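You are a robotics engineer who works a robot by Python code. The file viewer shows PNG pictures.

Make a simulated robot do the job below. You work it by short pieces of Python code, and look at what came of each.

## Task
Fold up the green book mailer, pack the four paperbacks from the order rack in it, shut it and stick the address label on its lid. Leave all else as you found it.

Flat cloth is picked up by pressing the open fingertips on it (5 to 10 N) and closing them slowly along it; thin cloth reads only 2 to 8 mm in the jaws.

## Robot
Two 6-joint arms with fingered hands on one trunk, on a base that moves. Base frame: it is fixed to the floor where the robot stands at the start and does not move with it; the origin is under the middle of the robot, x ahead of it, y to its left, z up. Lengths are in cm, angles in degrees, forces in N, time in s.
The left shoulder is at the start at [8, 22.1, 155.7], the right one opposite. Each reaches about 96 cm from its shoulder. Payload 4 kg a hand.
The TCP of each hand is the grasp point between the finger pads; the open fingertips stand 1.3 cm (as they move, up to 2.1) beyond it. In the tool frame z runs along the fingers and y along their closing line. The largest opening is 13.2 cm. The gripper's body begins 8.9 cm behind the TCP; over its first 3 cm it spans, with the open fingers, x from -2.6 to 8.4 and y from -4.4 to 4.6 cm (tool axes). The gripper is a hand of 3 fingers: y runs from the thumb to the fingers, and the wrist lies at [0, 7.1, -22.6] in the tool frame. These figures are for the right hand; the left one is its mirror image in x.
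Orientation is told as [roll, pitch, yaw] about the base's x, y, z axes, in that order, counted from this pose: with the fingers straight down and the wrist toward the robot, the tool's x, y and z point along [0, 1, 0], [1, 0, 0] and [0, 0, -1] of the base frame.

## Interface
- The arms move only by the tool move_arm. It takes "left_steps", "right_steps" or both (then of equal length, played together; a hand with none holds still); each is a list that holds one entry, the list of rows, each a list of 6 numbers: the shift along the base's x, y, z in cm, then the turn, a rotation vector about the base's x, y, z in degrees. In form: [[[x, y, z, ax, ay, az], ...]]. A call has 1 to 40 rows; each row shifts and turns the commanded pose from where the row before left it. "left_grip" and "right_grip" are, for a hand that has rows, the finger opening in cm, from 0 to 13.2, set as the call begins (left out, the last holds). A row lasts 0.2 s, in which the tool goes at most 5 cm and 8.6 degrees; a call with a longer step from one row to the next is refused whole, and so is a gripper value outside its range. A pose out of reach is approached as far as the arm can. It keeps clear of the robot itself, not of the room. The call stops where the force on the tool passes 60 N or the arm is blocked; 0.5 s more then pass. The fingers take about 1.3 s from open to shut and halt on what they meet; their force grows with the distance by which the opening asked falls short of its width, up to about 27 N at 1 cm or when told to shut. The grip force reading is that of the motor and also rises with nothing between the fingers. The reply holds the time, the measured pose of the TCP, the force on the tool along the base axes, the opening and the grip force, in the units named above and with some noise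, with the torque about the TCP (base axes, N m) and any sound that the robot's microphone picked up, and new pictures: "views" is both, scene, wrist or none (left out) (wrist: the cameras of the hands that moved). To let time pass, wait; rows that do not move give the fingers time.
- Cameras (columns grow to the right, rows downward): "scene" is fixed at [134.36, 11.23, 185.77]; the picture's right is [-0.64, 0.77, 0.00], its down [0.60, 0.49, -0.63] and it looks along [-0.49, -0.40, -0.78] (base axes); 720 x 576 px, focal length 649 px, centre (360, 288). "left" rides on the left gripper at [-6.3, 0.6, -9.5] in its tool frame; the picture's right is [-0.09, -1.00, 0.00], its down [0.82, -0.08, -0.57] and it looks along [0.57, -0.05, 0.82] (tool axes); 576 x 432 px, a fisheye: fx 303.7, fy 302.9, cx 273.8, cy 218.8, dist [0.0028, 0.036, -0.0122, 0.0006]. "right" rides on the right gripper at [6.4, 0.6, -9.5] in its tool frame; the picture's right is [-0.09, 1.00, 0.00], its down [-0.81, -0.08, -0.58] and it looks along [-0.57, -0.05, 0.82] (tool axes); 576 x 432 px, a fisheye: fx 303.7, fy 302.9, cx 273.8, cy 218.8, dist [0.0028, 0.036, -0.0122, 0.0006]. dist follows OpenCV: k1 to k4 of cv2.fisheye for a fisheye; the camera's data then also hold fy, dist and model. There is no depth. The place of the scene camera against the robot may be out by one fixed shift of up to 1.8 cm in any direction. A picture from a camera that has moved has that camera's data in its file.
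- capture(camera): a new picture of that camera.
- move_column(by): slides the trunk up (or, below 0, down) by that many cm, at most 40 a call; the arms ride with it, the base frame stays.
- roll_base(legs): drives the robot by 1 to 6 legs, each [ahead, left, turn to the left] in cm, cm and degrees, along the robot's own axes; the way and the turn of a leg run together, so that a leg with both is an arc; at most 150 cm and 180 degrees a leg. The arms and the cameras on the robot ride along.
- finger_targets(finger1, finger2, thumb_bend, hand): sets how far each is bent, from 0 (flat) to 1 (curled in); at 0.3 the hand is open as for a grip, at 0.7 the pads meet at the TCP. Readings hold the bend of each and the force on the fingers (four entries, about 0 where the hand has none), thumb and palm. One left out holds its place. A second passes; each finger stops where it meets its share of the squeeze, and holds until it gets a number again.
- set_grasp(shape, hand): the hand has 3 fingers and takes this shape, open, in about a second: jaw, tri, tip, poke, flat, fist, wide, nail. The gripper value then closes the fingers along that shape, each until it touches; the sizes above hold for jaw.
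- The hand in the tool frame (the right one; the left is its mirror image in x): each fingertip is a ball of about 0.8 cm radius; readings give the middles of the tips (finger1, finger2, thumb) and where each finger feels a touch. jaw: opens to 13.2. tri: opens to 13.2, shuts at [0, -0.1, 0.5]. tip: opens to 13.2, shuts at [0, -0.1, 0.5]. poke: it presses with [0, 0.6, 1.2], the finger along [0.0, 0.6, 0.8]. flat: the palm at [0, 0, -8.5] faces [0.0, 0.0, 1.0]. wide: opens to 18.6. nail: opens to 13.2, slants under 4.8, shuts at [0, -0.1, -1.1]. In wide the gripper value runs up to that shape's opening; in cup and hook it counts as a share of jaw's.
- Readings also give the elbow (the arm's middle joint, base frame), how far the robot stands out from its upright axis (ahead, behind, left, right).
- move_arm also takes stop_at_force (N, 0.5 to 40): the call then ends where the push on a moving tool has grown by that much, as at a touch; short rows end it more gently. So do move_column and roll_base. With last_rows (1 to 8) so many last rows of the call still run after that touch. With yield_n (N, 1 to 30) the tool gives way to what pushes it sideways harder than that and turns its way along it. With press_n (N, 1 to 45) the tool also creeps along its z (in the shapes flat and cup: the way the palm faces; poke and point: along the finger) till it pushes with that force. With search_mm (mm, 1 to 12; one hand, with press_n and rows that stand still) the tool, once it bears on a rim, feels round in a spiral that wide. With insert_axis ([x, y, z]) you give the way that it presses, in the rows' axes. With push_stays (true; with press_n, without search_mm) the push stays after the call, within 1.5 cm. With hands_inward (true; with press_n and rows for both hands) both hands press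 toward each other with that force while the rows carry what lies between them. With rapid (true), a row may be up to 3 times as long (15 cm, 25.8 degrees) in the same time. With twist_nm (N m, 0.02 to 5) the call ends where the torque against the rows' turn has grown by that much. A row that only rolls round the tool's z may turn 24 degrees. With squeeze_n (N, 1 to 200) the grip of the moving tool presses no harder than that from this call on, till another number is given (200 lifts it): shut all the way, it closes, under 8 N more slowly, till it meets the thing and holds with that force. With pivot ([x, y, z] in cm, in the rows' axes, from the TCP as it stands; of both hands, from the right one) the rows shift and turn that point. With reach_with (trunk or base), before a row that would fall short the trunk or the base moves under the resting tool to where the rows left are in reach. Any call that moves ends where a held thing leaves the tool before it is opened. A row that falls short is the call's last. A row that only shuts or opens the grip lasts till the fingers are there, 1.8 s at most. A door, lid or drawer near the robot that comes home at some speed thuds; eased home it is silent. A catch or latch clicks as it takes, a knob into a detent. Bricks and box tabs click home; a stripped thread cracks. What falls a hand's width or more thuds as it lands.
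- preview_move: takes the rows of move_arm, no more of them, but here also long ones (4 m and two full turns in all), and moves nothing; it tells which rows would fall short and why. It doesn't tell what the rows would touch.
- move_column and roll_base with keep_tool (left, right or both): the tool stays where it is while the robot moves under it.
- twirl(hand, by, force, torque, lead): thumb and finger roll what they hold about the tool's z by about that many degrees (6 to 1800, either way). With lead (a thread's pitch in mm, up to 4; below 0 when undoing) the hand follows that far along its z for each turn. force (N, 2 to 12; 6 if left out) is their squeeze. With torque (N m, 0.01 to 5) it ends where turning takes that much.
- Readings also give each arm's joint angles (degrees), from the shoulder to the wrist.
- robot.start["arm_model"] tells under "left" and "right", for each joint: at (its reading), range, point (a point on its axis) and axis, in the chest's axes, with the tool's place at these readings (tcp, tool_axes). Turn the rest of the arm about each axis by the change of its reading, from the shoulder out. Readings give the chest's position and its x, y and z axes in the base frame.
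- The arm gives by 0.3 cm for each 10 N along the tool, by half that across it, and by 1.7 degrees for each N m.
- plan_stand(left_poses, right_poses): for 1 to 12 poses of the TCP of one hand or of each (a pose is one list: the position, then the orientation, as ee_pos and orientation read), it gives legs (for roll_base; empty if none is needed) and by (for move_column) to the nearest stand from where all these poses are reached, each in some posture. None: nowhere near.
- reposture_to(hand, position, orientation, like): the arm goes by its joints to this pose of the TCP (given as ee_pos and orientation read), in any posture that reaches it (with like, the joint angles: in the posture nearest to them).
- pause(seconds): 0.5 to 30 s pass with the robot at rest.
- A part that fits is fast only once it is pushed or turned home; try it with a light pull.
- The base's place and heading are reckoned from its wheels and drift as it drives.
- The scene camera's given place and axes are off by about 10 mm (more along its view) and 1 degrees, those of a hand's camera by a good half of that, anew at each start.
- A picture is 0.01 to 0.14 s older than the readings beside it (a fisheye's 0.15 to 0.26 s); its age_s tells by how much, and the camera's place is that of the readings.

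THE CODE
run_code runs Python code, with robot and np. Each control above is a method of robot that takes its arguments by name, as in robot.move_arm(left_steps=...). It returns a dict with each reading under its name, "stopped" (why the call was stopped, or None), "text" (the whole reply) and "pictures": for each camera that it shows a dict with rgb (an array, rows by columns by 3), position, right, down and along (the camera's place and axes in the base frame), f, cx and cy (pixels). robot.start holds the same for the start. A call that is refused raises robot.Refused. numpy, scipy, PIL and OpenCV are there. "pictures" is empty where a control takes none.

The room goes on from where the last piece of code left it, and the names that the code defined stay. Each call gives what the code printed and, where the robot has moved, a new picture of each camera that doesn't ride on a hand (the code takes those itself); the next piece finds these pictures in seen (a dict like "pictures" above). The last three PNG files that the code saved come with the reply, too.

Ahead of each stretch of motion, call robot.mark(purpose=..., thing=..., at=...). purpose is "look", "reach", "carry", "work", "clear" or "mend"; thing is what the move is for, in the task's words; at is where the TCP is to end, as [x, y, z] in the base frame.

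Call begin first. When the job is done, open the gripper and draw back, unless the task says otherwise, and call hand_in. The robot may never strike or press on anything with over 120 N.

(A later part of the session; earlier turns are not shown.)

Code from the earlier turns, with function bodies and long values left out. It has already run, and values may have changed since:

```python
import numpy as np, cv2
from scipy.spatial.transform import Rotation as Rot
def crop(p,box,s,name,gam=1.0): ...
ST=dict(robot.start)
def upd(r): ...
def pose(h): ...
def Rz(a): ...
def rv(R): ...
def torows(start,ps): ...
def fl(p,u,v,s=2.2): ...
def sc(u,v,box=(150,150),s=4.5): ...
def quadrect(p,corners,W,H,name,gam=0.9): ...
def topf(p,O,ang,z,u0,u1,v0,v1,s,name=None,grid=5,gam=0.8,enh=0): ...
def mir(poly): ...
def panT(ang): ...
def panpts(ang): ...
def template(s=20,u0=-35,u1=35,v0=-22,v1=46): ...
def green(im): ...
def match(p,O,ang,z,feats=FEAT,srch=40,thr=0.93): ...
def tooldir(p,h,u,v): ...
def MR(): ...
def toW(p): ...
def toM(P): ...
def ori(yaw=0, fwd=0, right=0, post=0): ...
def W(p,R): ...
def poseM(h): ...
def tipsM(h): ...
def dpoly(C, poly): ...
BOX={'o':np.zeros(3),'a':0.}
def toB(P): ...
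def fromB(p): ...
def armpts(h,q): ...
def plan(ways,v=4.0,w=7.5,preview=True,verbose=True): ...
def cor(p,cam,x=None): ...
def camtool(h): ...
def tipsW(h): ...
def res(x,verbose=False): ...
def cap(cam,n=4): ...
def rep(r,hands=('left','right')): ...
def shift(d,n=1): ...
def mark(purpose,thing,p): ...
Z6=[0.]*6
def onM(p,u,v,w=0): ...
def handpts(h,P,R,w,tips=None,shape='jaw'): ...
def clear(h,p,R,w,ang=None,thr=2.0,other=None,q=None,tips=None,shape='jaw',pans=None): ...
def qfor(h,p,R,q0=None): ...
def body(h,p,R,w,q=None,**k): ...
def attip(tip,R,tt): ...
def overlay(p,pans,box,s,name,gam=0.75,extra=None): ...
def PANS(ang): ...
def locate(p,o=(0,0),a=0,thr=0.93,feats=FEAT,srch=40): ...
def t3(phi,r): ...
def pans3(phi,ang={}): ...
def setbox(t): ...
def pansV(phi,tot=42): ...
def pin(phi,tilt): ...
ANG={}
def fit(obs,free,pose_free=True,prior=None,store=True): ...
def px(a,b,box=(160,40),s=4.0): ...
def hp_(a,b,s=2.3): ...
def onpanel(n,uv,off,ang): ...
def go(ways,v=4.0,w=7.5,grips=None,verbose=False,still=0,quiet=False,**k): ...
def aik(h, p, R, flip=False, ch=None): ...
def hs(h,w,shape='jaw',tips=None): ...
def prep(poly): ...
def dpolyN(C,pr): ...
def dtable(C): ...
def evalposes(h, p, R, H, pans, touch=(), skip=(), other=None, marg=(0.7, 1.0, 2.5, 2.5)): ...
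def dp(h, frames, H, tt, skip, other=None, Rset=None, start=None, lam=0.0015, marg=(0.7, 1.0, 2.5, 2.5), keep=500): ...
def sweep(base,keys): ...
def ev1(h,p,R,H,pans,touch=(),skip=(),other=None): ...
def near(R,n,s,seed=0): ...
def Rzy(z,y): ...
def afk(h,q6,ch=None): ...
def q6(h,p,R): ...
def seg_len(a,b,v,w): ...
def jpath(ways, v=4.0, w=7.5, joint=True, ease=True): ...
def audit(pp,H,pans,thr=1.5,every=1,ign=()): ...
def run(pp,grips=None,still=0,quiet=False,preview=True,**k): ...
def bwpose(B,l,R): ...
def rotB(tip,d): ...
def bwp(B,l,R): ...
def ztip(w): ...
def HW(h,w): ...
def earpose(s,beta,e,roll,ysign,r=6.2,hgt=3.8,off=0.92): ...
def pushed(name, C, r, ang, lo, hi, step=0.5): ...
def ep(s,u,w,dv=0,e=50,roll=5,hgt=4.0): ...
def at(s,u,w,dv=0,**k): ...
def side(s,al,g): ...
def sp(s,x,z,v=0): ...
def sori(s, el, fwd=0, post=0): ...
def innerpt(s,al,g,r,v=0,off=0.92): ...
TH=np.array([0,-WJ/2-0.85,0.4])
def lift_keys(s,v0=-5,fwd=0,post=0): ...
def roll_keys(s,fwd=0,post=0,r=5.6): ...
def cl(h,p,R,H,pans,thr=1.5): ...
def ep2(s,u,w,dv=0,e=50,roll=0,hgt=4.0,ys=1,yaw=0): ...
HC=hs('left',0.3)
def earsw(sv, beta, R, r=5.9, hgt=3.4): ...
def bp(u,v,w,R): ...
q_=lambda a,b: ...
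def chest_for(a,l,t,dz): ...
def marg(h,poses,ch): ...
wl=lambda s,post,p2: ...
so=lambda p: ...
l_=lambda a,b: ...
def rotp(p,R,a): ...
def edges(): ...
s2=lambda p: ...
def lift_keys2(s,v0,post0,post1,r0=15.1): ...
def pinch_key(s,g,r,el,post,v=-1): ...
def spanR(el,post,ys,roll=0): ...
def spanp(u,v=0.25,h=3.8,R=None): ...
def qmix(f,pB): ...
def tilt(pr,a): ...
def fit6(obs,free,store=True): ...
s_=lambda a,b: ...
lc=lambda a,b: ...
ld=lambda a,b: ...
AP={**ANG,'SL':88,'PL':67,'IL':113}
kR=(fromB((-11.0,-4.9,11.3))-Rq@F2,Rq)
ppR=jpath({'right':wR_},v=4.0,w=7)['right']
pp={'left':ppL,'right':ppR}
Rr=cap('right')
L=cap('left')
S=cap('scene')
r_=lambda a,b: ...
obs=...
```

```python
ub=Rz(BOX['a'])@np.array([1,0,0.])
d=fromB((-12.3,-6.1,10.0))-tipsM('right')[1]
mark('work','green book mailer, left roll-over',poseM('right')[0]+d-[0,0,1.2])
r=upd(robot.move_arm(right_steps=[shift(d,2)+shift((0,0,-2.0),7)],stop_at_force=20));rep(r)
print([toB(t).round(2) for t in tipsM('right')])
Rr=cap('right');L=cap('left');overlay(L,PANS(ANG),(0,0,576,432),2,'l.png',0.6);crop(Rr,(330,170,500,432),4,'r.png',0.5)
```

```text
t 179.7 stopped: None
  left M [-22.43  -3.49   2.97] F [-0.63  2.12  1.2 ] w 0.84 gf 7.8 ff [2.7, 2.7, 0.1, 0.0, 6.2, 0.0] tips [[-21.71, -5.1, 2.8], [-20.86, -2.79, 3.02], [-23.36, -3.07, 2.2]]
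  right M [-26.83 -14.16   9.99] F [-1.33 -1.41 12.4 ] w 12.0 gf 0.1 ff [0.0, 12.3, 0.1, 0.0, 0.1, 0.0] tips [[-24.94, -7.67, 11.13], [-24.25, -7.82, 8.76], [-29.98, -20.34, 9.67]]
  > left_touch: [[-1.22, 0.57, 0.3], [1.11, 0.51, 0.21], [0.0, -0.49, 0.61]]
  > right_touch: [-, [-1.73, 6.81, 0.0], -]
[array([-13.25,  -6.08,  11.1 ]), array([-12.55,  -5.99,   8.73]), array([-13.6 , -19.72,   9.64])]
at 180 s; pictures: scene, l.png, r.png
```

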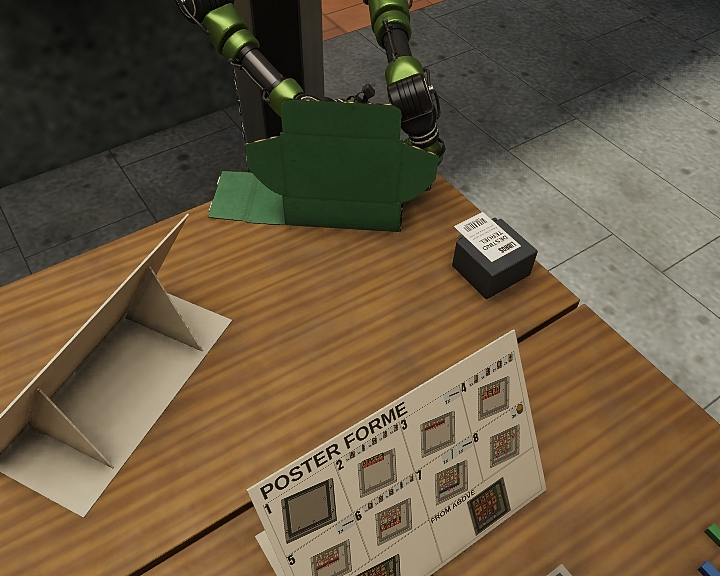

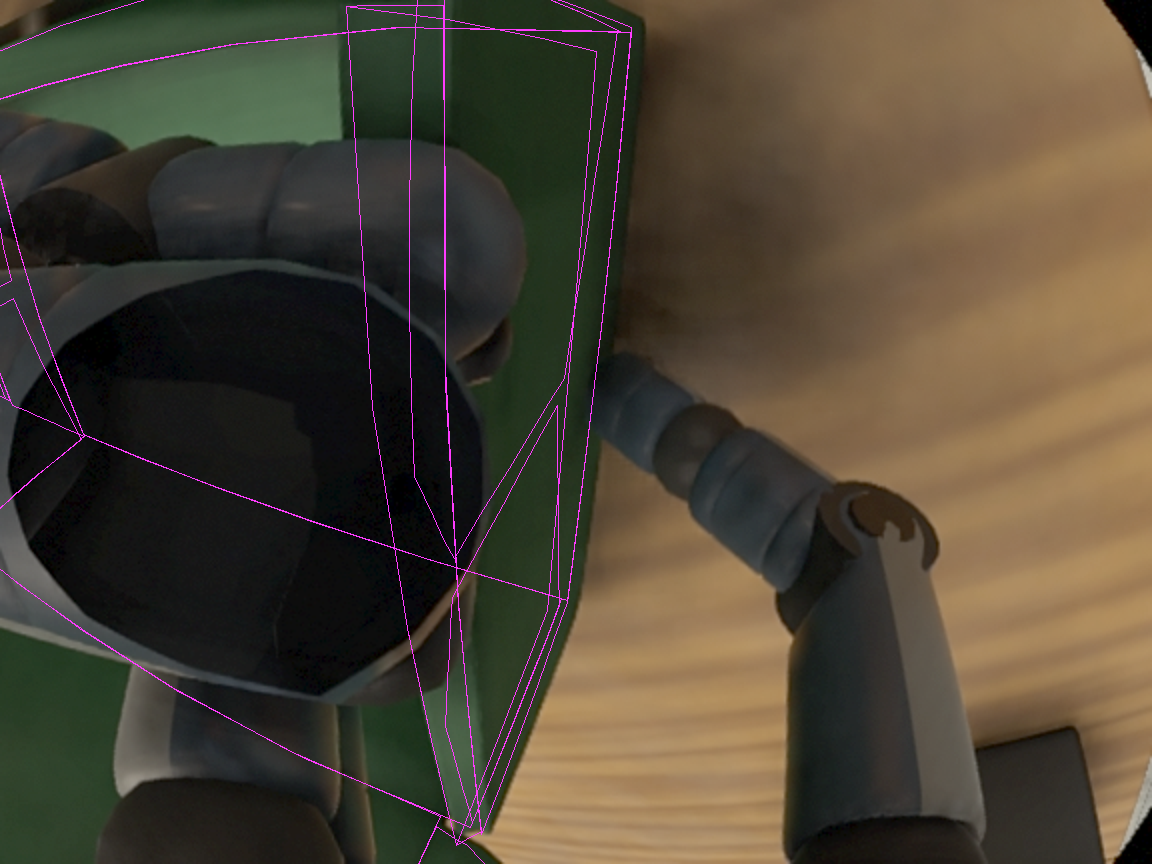

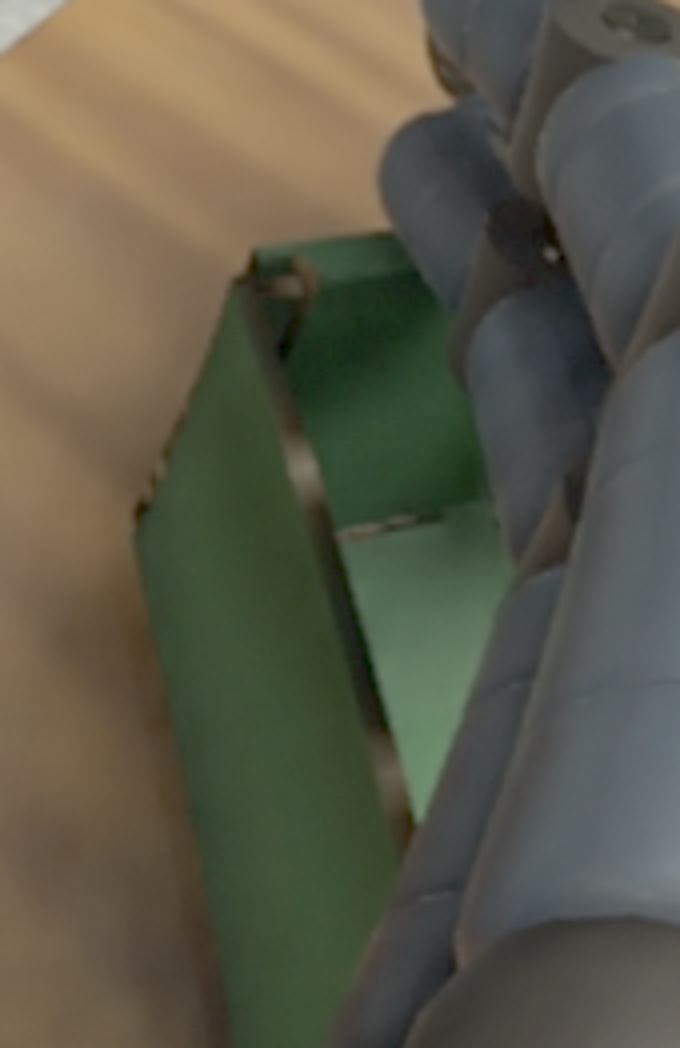

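```python
r=upd(robot.move_arm(right_steps=[shift(np.array([0,0,-1.1])+0.25*ub,5)],stop_at_force=17));rep(r)
print([toB(t).round(2) for t in tipsM('right')],[toB(t).round(2) for t in tipsM('left')],r.get('sound'))
Rr=cap('right',8);L=cap('left');overlay(L,PANS(ANG),(0,0,576,432),2,'l.png',0.6);crop(Rr,(355,215,475,325),8,'r.png',0.5)
```

```text
t 181.1 stopped: None
  left M [-22.44  -3.52   2.98] F [-0.17  2.69 -0.2 ] w 0.83 gf 8.0 ff [2.7, 2.7, 0.0, 0.0, 6.5, 0.0] tips [[-21.71, -5.13, 2.81], [-20.87, -2.82, 3.03], [-23.36, -3.1, 2.21]]
  right M [-26.78 -14.09   9.38] F [-2.89 -3.72 27.4 ] w 11.92 gf 0.0 ff [0.0, 26.7, 0.1, 0.0, 0.1, 0.0] tips [[-24.94, -7.63, 10.8], [-24.18, -7.86, 8.53], [-29.89, -20.27, 8.79]]
  > left_touch: [[-1.12, 0.57, 0.29], [1.06, 0.59, 0.26], [-0.03, -0.49, 0.61]]
  > right_touch: [-, [-1.57, 6.72, 0.11], -]
[array([-13.26,  -6.06,  10.77]), array([-12.47,  -6.  ,   8.5 ]), array([-13.53, -19.62,   8.76])] [array([-11.1 ,  -2.59,   2.78]), array([-11.1 ,  -0.13,   3.  ]), array([-13.35,  -1.26,   2.18])] None
at 181 s; pictures: scene, l.png, r.png
```

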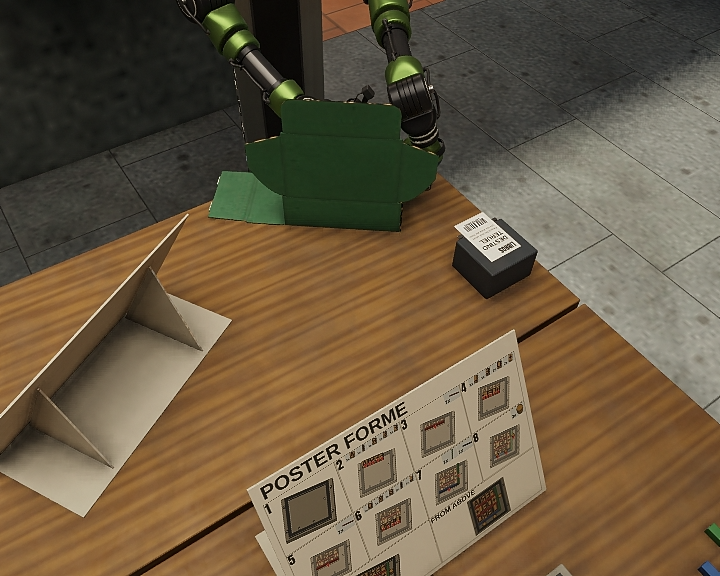

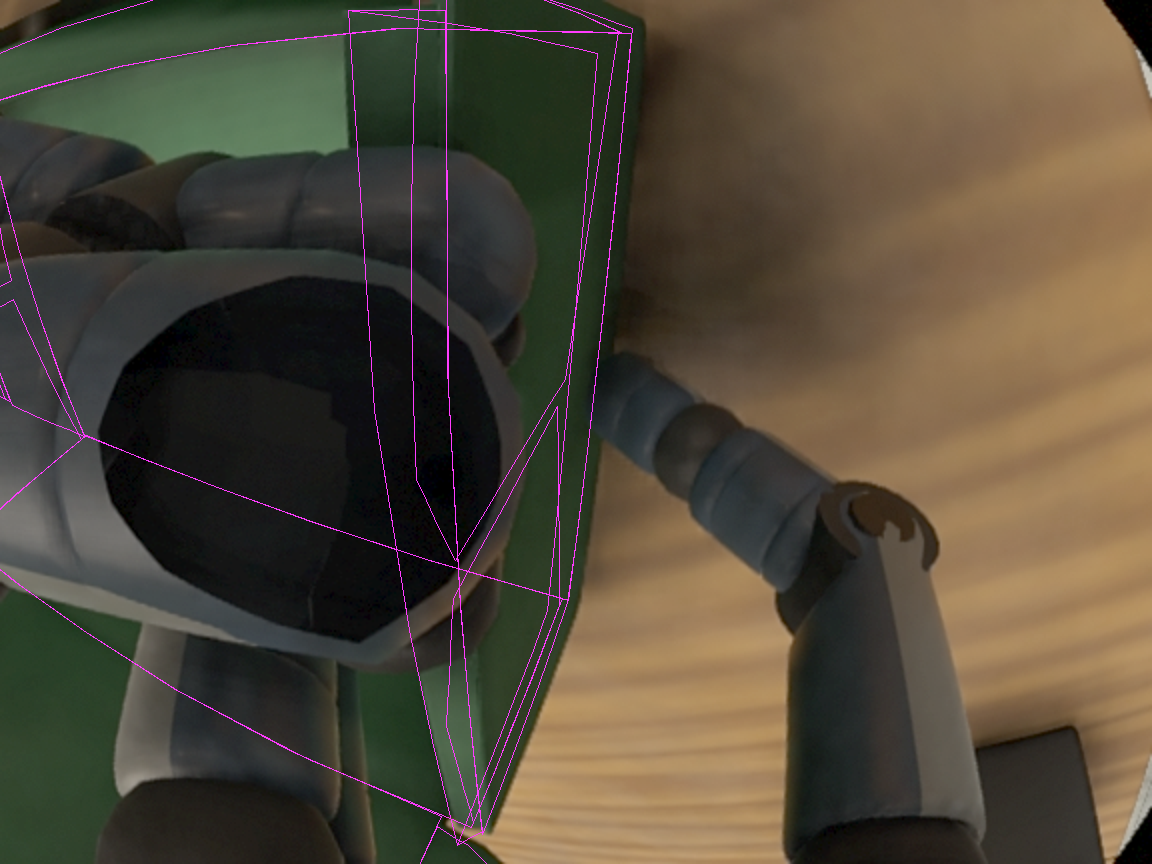

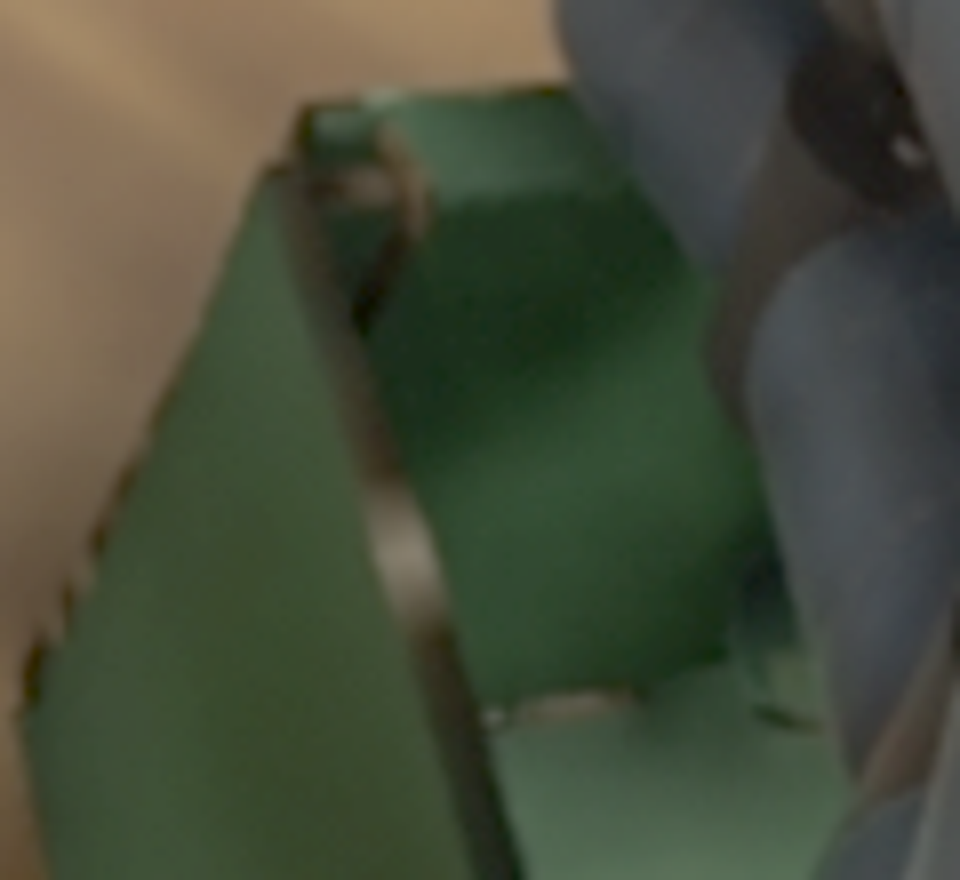

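```python
r=upd(robot.move_arm(left_steps=[[Z6]*2],left_grip=0.0,squeeze_n=22));rep(r)
Ra=cap('right',6);crop(Ra,(355,215,475,325),8,'r1.png',0.5)
mark('clear','green book mailer, left roll-over',poseM('right')[0]+[1,0,3])
r=upd(robot.move_arm(right_steps=[shift(np.array([0,0,2.2])+0.2*ub,2)+shift(np.array([0,0,1.0])+1.2*ub,1)]));rep(r)
Rr=cap('right',8);L=cap('left');overlay(L,PANS(ANG),(0,0,576,432),2,'l.png',0.6);crop(Rr,(355,205,475,315),8,'r.png',0.5)
```

```text
t 181.9 stopped: None
  left M [-22.44  -3.52   2.93] F [-0.22  2.41  0.1 ] w 0.85 gf 21.9 ff [8.5, 9.2, 0.0, 0.0, 18.7, 0.0] tips [[-21.78, -5.09, 2.81], [-20.87, -2.82, 2.98], [-23.36, -3.16, 2.34]]
  right M [-26.74 -14.11   9.36] F [-2.62 -4.63 27.8 ] w 12.05 gf 0.0 ff [0.0, 27.0, 0.1, 0.0, 0.1, 0.0] tips [[-24.88, -7.66, 10.8], [-24.25, -7.78, 8.51], [-29.86, -20.27, 8.74]]
  > left_touch: [[-1.15, 0.6, 0.3], [1.01, 0.45, 0.19], [0.01, -0.5, 0.49]]
  > right_touch: [-, [-1.59, 6.75, 0.17], -]
t 183.1 stopped: None
  left M [-22.25  -3.48   3.08] F [0.19 1.47 0.1 ] w 0.83 gf 21.8 ff [9.1, 9.7, 0.0, 0.0, 18.8, 0.0] tips [[-21.56, -5.09, 2.81], [-20.67, -2.78, 3.14], [-23.03, -3.12, 2.48]]
  right M [-25.14 -14.89  11.56] F [ 0.09 -0.3   0.1 ] w 11.98 gf 0.0 ff [0.0, 0.0, 0.0, 0.1, 0.0, 0.0] tips [[-23.26, -8.36, 12.55], [-22.5, -8.64, 10.26], [-28.29, -21.07, 11.38]]
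  > left_touch: [[-1.18, 0.64, 0.33], [1.12, 0.55, 0.18], [0.0, -0.55, 0.49]]
at 183 s; pictures: scene, r1.png, l.png, r.png
```

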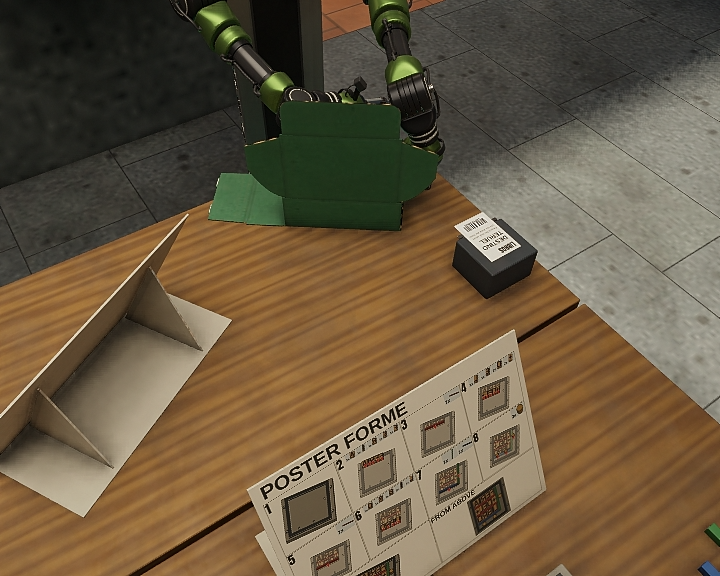

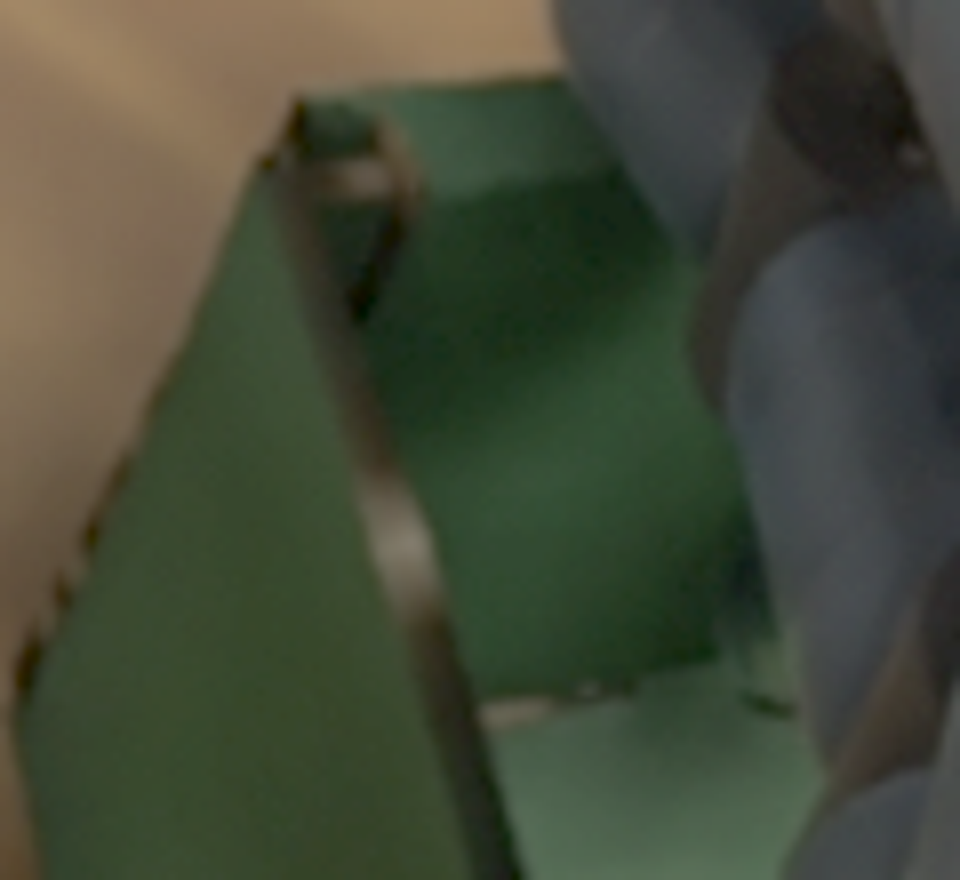

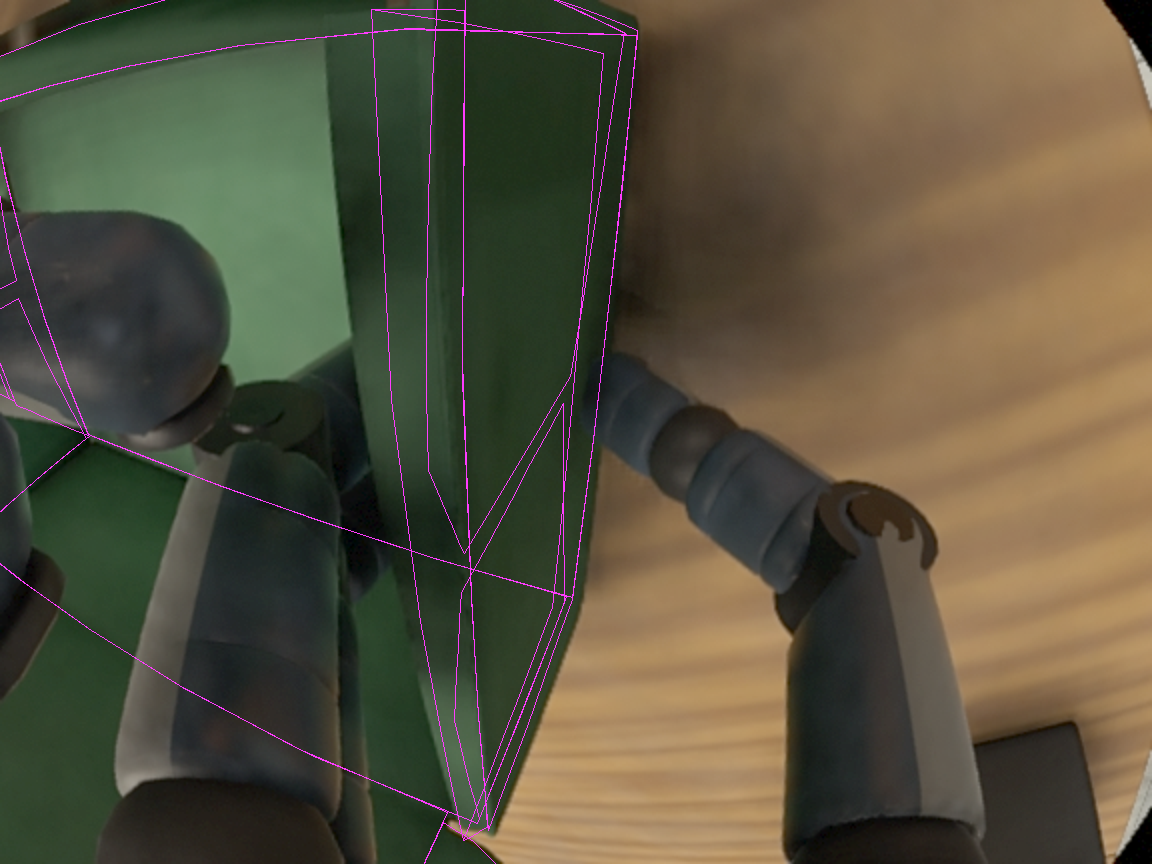

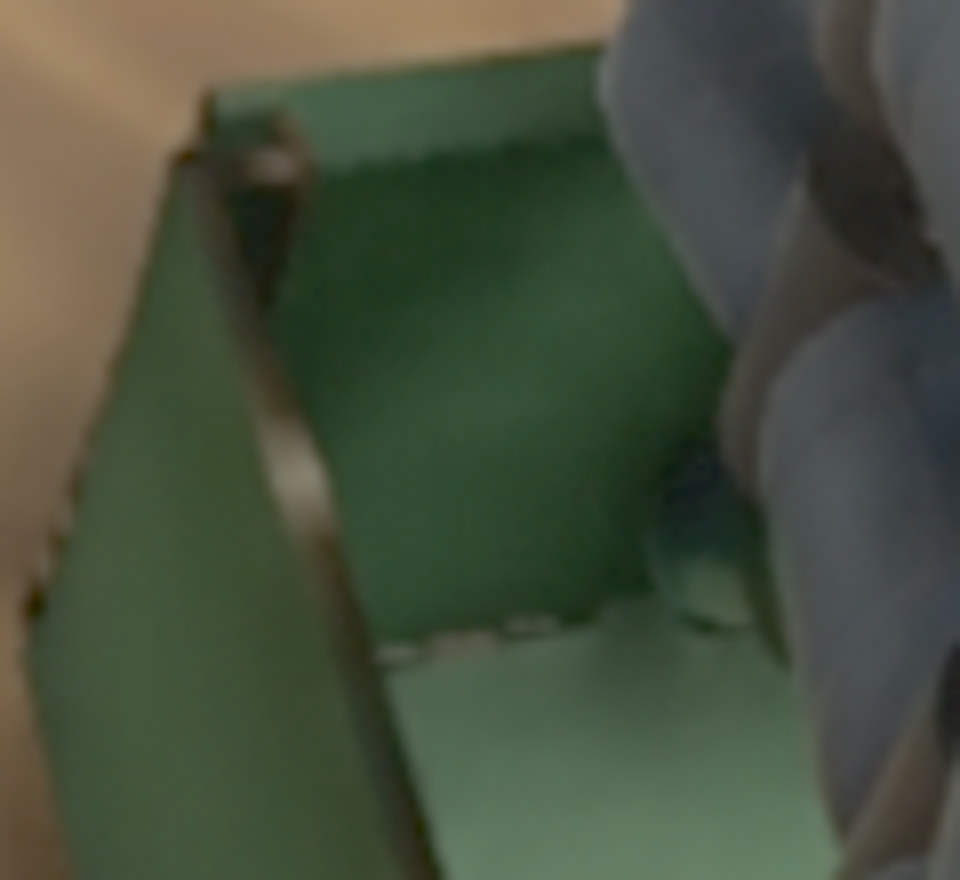

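```python
r=upd(robot.move_arm(left_steps=[[Z6]*2],left_grip=3.0,squeeze_n=200));rep(r)
Rr=cap('right',8);L=cap('left');overlay(L,PANS(ANG),(0,0,576,432),2,'l.png',0.6);crop(Rr,(355,205,475,315),8,'r.png',0.5)
```

```text
t 184.4 stopped: None
  left M [-22.27  -3.45   3.07] F [ 0.67 -0.26  0.  ] w 2.93 gf 0.1 ff [0.0, 0.1, 0.0, 0.0, 0.0, 0.1] tips [[-20.53, -5.51, 3.24], [-19.71, -3.25, 3.25], [-24.25, -2.6, 1.86]]
  right M [-25.21 -14.77  11.42] F [ 0.01 -0.36 -0.5 ] w 11.96 gf 0.1 ff [0.0, 0.1, 0.0, 0.0, 0.1, 0.1] tips [[-23.3, -8.26, 12.4], [-22.55, -8.54, 10.11], [-28.37, -20.95, 11.26]]
at 184 s; pictures: scene, l.png, r.png
```

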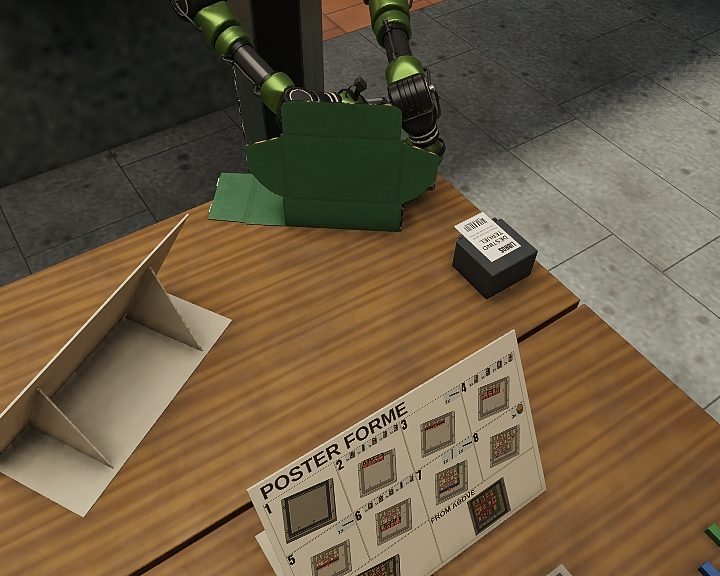

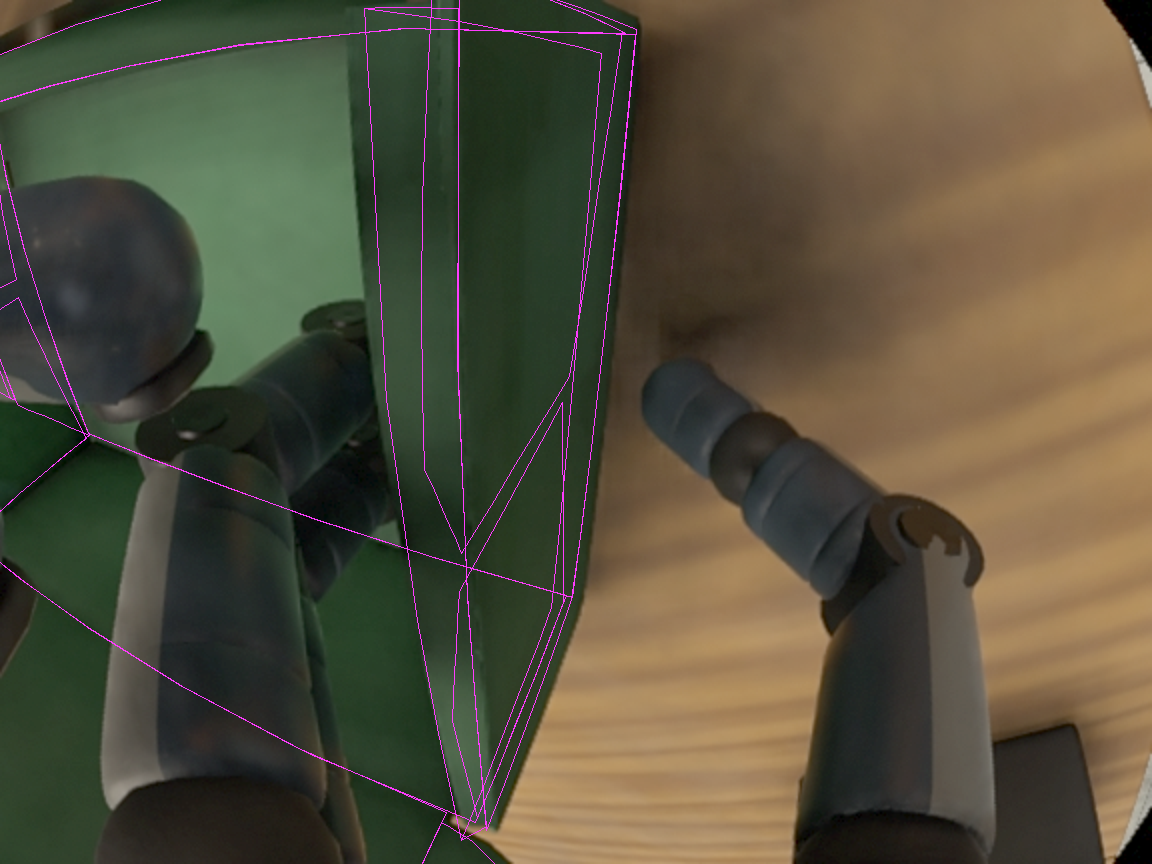

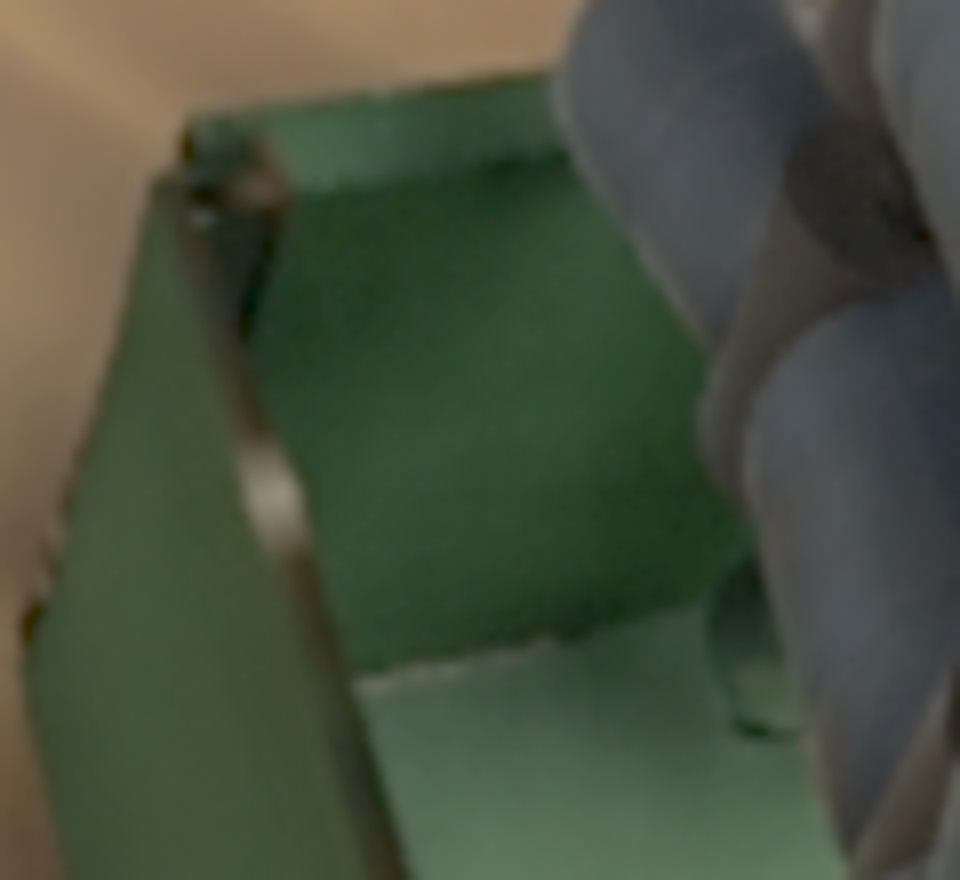

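```python
ANG.update(SL=89,PL=88,IL=92,eFL=90,eBL=90)
H8R=hs('right',8.0)
for (p,R),a in lift_keys2(1,-5.6,-18,-18)+roll_keys(1,0,-14,r=5.7):
    q,ok,d,(C,r)=cl('right',p,R,H8R,PANS({**ANG,'eFR':90,'eBR':90,**a}),thr=1.0);print(toB(p).round(1),q,ok,d)
kH=(fromB((-4.6,-1.3,1.25)),sori(-1,77,3,0));q,ok,d,oth=cl('left',*kH,HC,PANS(ANG),1.5);print('hold',q,ok,d)
for g,r_,el in ((197,5.7,55),(214,5.6,64),(232,5.4,72),(247,5.2,76),(270,5,78)):
    k,w=pinch_key(1,g,r_,el,0);q,ok,d,(C,r)=cl('right',*k,hs('right',round(w,1)),PANS({**ANG,**side(1,90,g)}),1.0);print(g,toB(k[0]).round(1),round(w,1),q,ok,d,round(float((np.linalg.norm(C[:,None]-oth[0][None],axis=2)-r[:,None]-oth[1][None]).min()),1))
```

```text
[26.1 -5.2  3. ] [ 34. -20.  89.  32. -70. -97.] True {'IR': -0.3}
[25.5 -5.2  6.3] [ 32. -22.  97.  31. -74. -93.] True {'IR': -0.2}
[23.2 -4.1 10.6] [ 26. -23. 105.  30. -77. -83.] True {'IR': 0.1}
[19.1 -2.5 14.1] [ 18. -22. 108.  33. -75. -75.] True {'IR': 0.0}
[15.7 -1.6 15.2] [ 13. -21. 105.  39. -69. -74.] True {'IR': 0.1}
[13.7 -1.1 15. ] [ 11. -19.  98.  49. -63. -80.] True {'PR': 0.8, 'IR': 0.1}
[13.5 -1.1 10.1] [ 11. -16.  86.  55. -57. -89.] True {'eBR': 0.9, 'eFR': 0.2, 'SR': 0.0, 'IR': -0.2}
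[12.5 -1.4  9.9] [  5. -16.  95.  34. -65. -72.] True {'eFR': 0.3, 'SR': 0.1, 'IR': -0.2}
[11.3 -1.7  9.5] [ -4. -14. 101.  17. -74. -55.] True {'eFR': 0.2, 'SR': 0.0, 'IR': -0.2}
[10.4 -1.8  8.4] [-11. -10. 101.   7. -84. -45.] True {'eFR': 0.2, 'SR': -0.0, 'IR': -0.1}
[ 9.9 -1.9  6.7] [-15.  -7.  97.   1. -89. -41.] True {'eFR': 0.2, 'SR': -0.0, 'IR': 0.0}
[ 9.9 -2.   4.8] [-15.  -6.  93.   1. -87. -41.] True {'base': 0.7, 'eFR': 0.1, 'SR': -0.1, 'IR': -0.1, 'table': 0.7}
hold [-20.  12.  70. -28. -80. -84.] True {'base': -0.3, 'PL': 1.1, 'IL': 1.1, 'table': -0.0}
197 [ 9.9 -1.   5.6] 7.2 [-15.  -0.  90.  -4. -93. -55.] True {'eBR': 0.7, 'eFR': -0.3, 'SR': 0.1, 'IR': 0.0} 6.4
214 [10.1 -1.   4.9] 5.9 [-19.   3.  87. -11. -99. -52.] True {'eBR': 0.7, 'eFR': -0.3, 'SR': 0.1, 'IR': 0.0} 6.8
232 [10.6 -1.   4.2] 4.4 [ -22.    6.   83.  -17. -103.  -50.] True {'eBR': 0.7, 'eFR': -0.3, 'SR': 0.2, 'IR': 0.0} 4.0
247 [11.1 -1.   3.7] 3.1 [ -23.    7.   80.  -19. -105.  -49.] True {'eBR': 0.7, 'eFR': -0.3, 'SR': 0.1, 'IR': 0.0} 2.8
270 [12.1 -1.   3.3] 1.0 [ -23.    7.   80.  -21. -105.  -49.] True {'eBR': 0.7, 'eFR': -0.4, 'SR': 0.1, 'IR': 0.0} 2.8
at 184 s; pictures: none, as the robot has not moved
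```

```python
KRt=lift_keys2(1,-5.4,-18,-16,r0=14.8);Rh=KRt[0][0][1]
pR0,RR0=poseM('right');slerp=lambda A,B,t:Rot.from_rotvec(np.radians(rv(B@A.T))*t).as_matrix()@A
wRt=[(fromB((-2,-14,12.3)),slerp(RR0,Rh,0.12)),(fromB((12,-14.5,12.5)),slerp(RR0,Rh,0.45)),(fromB((25,-11,9.5)),slerp(RR0,Rh,0.85)),attip(fromB((31.3,-7.6,0.8)),Rh,TH),attip(fromB((30.4,-6.6,-1.9)),Rh,TH),attip(fromB((27.2,-5.4,-1.9)),Rh,TH)]
ppR=jpath({'right':wRt},v=[4,4.2,4.2,3.2,2.0,1.6],w=7.5)['right'];n=len(ppR);print(n)
RL0=poseM('left')[1]
wLt=[(fromB((-12.0,-1.2,8.0)),RL0),(fromB((-10.3,-1.2,11.6)),slerp(RL0,kH[1],0.4)),(fromB((-5.8,-1.3,10.0)),slerp(RL0,kH[1],0.9)),(fromB((-4.4,-1.3,6.0)),kH[1]),(fromB((-4.4,-1.3,1.75)),kH[1])]
ppL=jpath({'left':wLt},v=[2.2,2.0,2.2,2.0,1.7],w=6)['left'];print(len(ppL),[toB(p).round(1).tolist() for p,R in ppL])
ppL=(ppL+[ppL[-1]]*n)[:max(n,len(ppL))];ppR=(ppR+[ppR[-1]]*n)[:len(ppL)];k=7
audit({'left':ppL,'right':ppR},{'left':lambda t:hs('left',3.0 if t*(len(ppL)-1)<k+1 else 0.4),'right':lambda t:hs('right',12.0 if t<0.1 else 8.0)},PANS(ANG),thr=0.9)
```

```text
19
13 [[-12.2, -1.2, 4.2], [-12.1, -1.2, 6.2], [-12.0, -1.2, 8.3], [-11.5, -1.1, 10.1], [-10.6, -1.1, 11.6], [-8.7, -1.4, 11.0], [-6.7, -1.4, 10.4], [-5.2, -1.2, 9.3], [-4.6, -1.2, 7.5], [-4.4, -1.3, 5.7], [-4.4, -1.4, 4.1], [-4.4, -1.3, 2.5], [-4.4, -1.3, 1.8]]
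left 19 rows ok True qmin [ -21.   10.   71.  -27.  -93. -103.] qmax [ -8.  13.  88. -21. -80. -84.]
right 19 rows ok True qmin [ -27.  -29.   73.   30.  -93. -105.] qmax [ 46.  -0. 107.  78. -70.  -4.]
  0  L{'IL': 0.9} hands 2.0
  2  L{'SL': 0.8}
  3  L{'SL': 0.6, 'PL': 0.6}
  12  L{'table': 0.5, 'base': 0.2}
  13  L{'table': 0.5, 'base': 0.2}
  14  L{'table': 0.5, 'base': 0.2}
  15  L{'table': 0.5, 'base': 0.2}
  16  L{'table': 0.5, 'base': 0.2}
  17  L{'table': 0.5, 'base': 0.2} R{'IR': 0.8}
  18  L{'table': 0.5, 'base': 0.2} R{'IR': 0.5}
at 184 s; pictures: none, as the robot has not moved
```

```python
mark('reach','green book mailer, right side wall',ppR[-1][0])
r=run({'left':ppL[:k],'right':ppR[:k]},{'right':8.0},quiet=True);Lw=cap('left',2)
r=run({'left':ppL[k:],'right':ppR[k:]},{'left':0.5},quiet=True)
r=upd(robot.move_arm(left_steps=[[Z6]*2],press_n=22,insert_axis=[0,0,-1],push_stays=True));rep(r)
print(ST['right_fingertips'],[toB(t).round(2) for t in tipsM('right')],toB(poseM('left')[0]))
S=cap('scene');Rr=cap('right');L=cap('left')
overlay(Lw,PANS(ANG),(0,0,576,432),2,'l0.png',0.6);overlay(L,PANS(ANG),(0,0,576,432),2,'l.png',0.6);overlay(Rr,PANS(ANG),(0,0,576,432),2,'r.png',0.6)
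```

```text
Traceback (most recent call last):
  File "code137", line 3, in <module>
    r=run({'left':ppL[k:],'right':ppR[k:]},{'left':0.5},quiet=True)
  File "code50", line 58, in run
    if 'every row is in reach' not in t: raise Exception(t)
                                         ^^^^^^^^^^^^^^^^^^
Exception: right hand would fall short: row 3, 4, 5, 6, 7, 8 (row 3: the arm would meet the robot's body; short by 2.2 cm and 6.0 degrees; another posture of the arm reaches the last pose; with reach_with the robot looks for a place from which the rows are in reach)
left fingertips at the last pose, as now bent (base frame): [[53.6, -57.3, 87.8], [55.6, -55.9, 88.0], [52.0, -52.8, 86.9]]
right fingertips at the last pose, as now bent (base frame): [[65.8, -80.0, 93.3], [68.1, -79.3, 93.3], [68.0, -82.9, 84.2]]
at 187 s; pictures: scene
```

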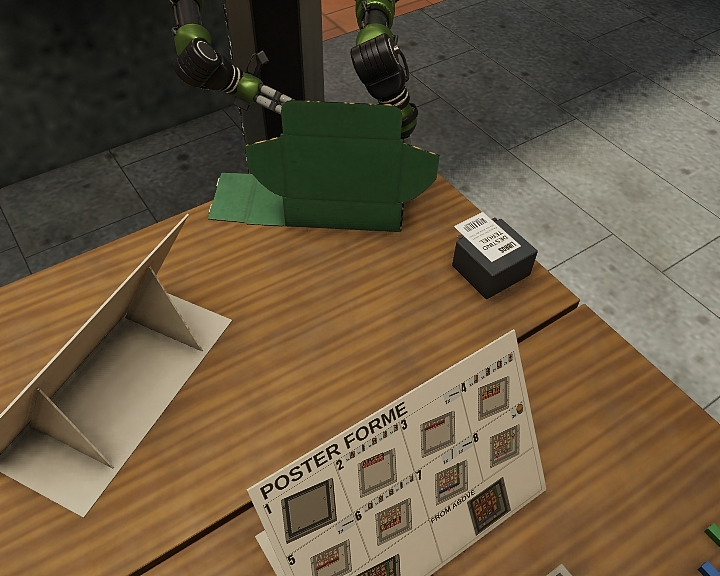

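```python
def prev(pp):
    return robot.preview_move(**{h+'_steps':[torows(pose(h),[W(*x) for x in pp[h]])] for h in pp})['text'].split('\n')[0]
print(toB(poseM('right')[0]),toB(poseM('left')[0]))
RR0=poseM('right')[1]
for po in (-10,-4,2):
    KRt=lift_keys2(1,-5.4,po,-12,r0=14.8);Rh=KRt[0][0][1]
    wRt=[(fromB((22,-9.5,10.5)),slerp(RR0,Rh,0.65)),attip(fromB((31.0,-6.6,1.0)),Rh,TH),attip(fromB((30.4,-6.0,-1.9)),Rh,TH),attip(fromB((27.2,-5.4,-1.9)),Rh,TH)]
    ppR=jpath({'right':wRt},v=[4.2,3.2,2.0,1.6],w=7.5)['right'];qq=np.array([q6('right',*x) for x in ppR])
    full=jpath({'right':wRt+[x[0] for x in KRt[1:]]},v=4,w=8)
    print(po,len(ppR),qq.min(0).round(),qq.max(0).round(),prev({'right':ppR})[:200],'|',prev(full)[:120])
```

```text
[ 12.11 -14.57  12.66] [-6.76 -1.34 10.46]
-10 13 [   4.  -25.   86.   29.  -94. -109.] [ 43. -16. 106.  45. -74. -38.] every row is in reach | every row is in reach
-4 13 [   4.  -25.   84.   29.  -94. -113.] [ 42. -13. 106.  45. -78. -38.] every row is in reach | every row is in reach
2 13 [   4.  -25.   81.   28.  -96. -117.] [ 41. -10. 106.  45. -80. -38.] every row is in reach | every row is in reach
at 187 s; pictures: scene
```

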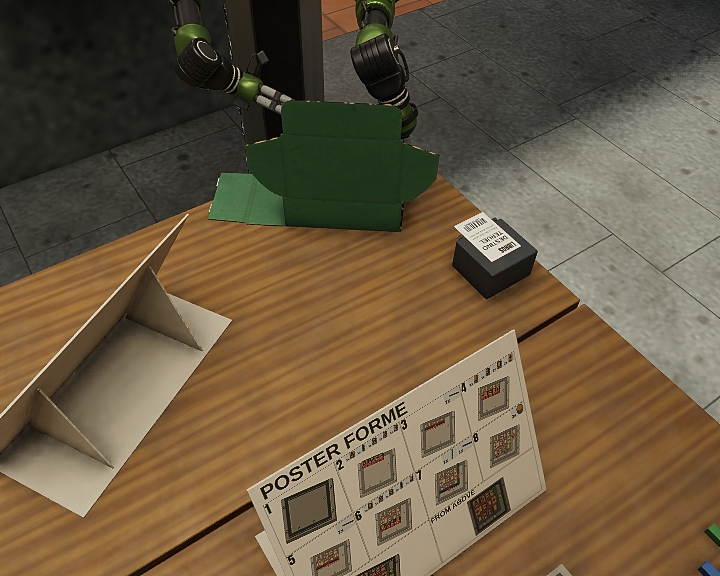

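```python
KRt=lift_keys2(1,-5.4,-6,-8,r0=14.8);Rh=KRt[0][0][1]
wRt=[(fromB((22,-9.5,10.5)),slerp(RR0,Rh,0.65)),attip(fromB((31.0,-6.6,1.0)),Rh,TH),attip(fromB((30.4,-6.0,-1.9)),Rh,TH),attip(fromB((27.2,-5.4,-1.9)),Rh,TH)]
ppR=jpath({'right':wRt},v=[4.2,3.2,2.0,1.6],w=7.5)['right']
ppL=jpath({'left':[(fromB((-4.8,-1.3,9.0)),kH[1]),(fromB((-4.4,-1.3,6.0)),kH[1]),(fromB((-4.4,-1.3,1.7)),kH[1])]},v=1.2,w=6)['left'];ppL=(ppL+[ppL[-1]]*20)[:len(ppR)]
audit({'left':ppL,'right':ppR},{'left':hs('left',0.5),'right':H8R},PANS(ANG),thr=0.7,ign=('table','base'))
r=run({'left':ppL,'right':ppR},{'left':0.5},quiet=True)
r=upd(robot.move_arm(left_steps=[[Z6]*2],press_n=22,insert_axis=[0,0,-1],push_stays=True));rep(r)
print(ST['right_fingertips'],[toB(t).round(2) for t in tipsM('right')],toB(poseM('left')[0]))
S=cap('scene');Rr=cap('right');L=cap('left')
overlay(Lw,PANS(ANG),(0,0,576,432),2,'l0.png',0.6);overlay(L,PANS(ANG),(0,0,576,432),2,'l.png',0.6);overlay(Rr,PANS(ANG),(0,0,576,432),2,'r.png',0.6)
```

```text
left 13 rows ok True qmin [-21.  10.  71. -27. -93. -94.] qmax [-18.  12.  87. -26. -81. -84.]
right 13 rows ok True qmin [   4.  -25.   84.   29.  -94. -112.] qmax [ 42. -14. 106.  45. -77. -38.]
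  12  R{'IR': 0.5}
t 191.0 stopped: None
  left M [-15.09  -6.1    1.54] F [-4.72  0.12 17.5 ] w 0.55 gf 0.0 ff [0.0, 0.0, 0.1, 0.0, 17.7, 0.0] tips [[-14.43, -7.54, 1.29], [-13.57, -5.41, 1.33], [-15.83, -5.85, 1.09]]
  right M [ 12.08 -20.47   2.82] F [0.93 0.77 0.4 ] w 8.01 gf 0.0 ff [0.0, 0.0, 0.0, 0.1, 0.1, 0.0] tips [[9.68, -20.6, 7.21], [10.7, -18.46, 7.2], [13.21, -21.06, -1.89]]
  > left_touch: [-, -, [-0.46, -0.9, 1.29]]
[[1.16, 4.84, 0.47], [-1.21, 4.84, 0.51], [0.05, -4.87, 0.41]] [array([23.7 , -6.25,  7.18]), array([23.92, -3.89,  7.17]), array([27.18, -5.47, -1.92])] [-4.55 -1.21  1.51]
at 191 s; pictures: scene, l0.png, l.png, r.png
```

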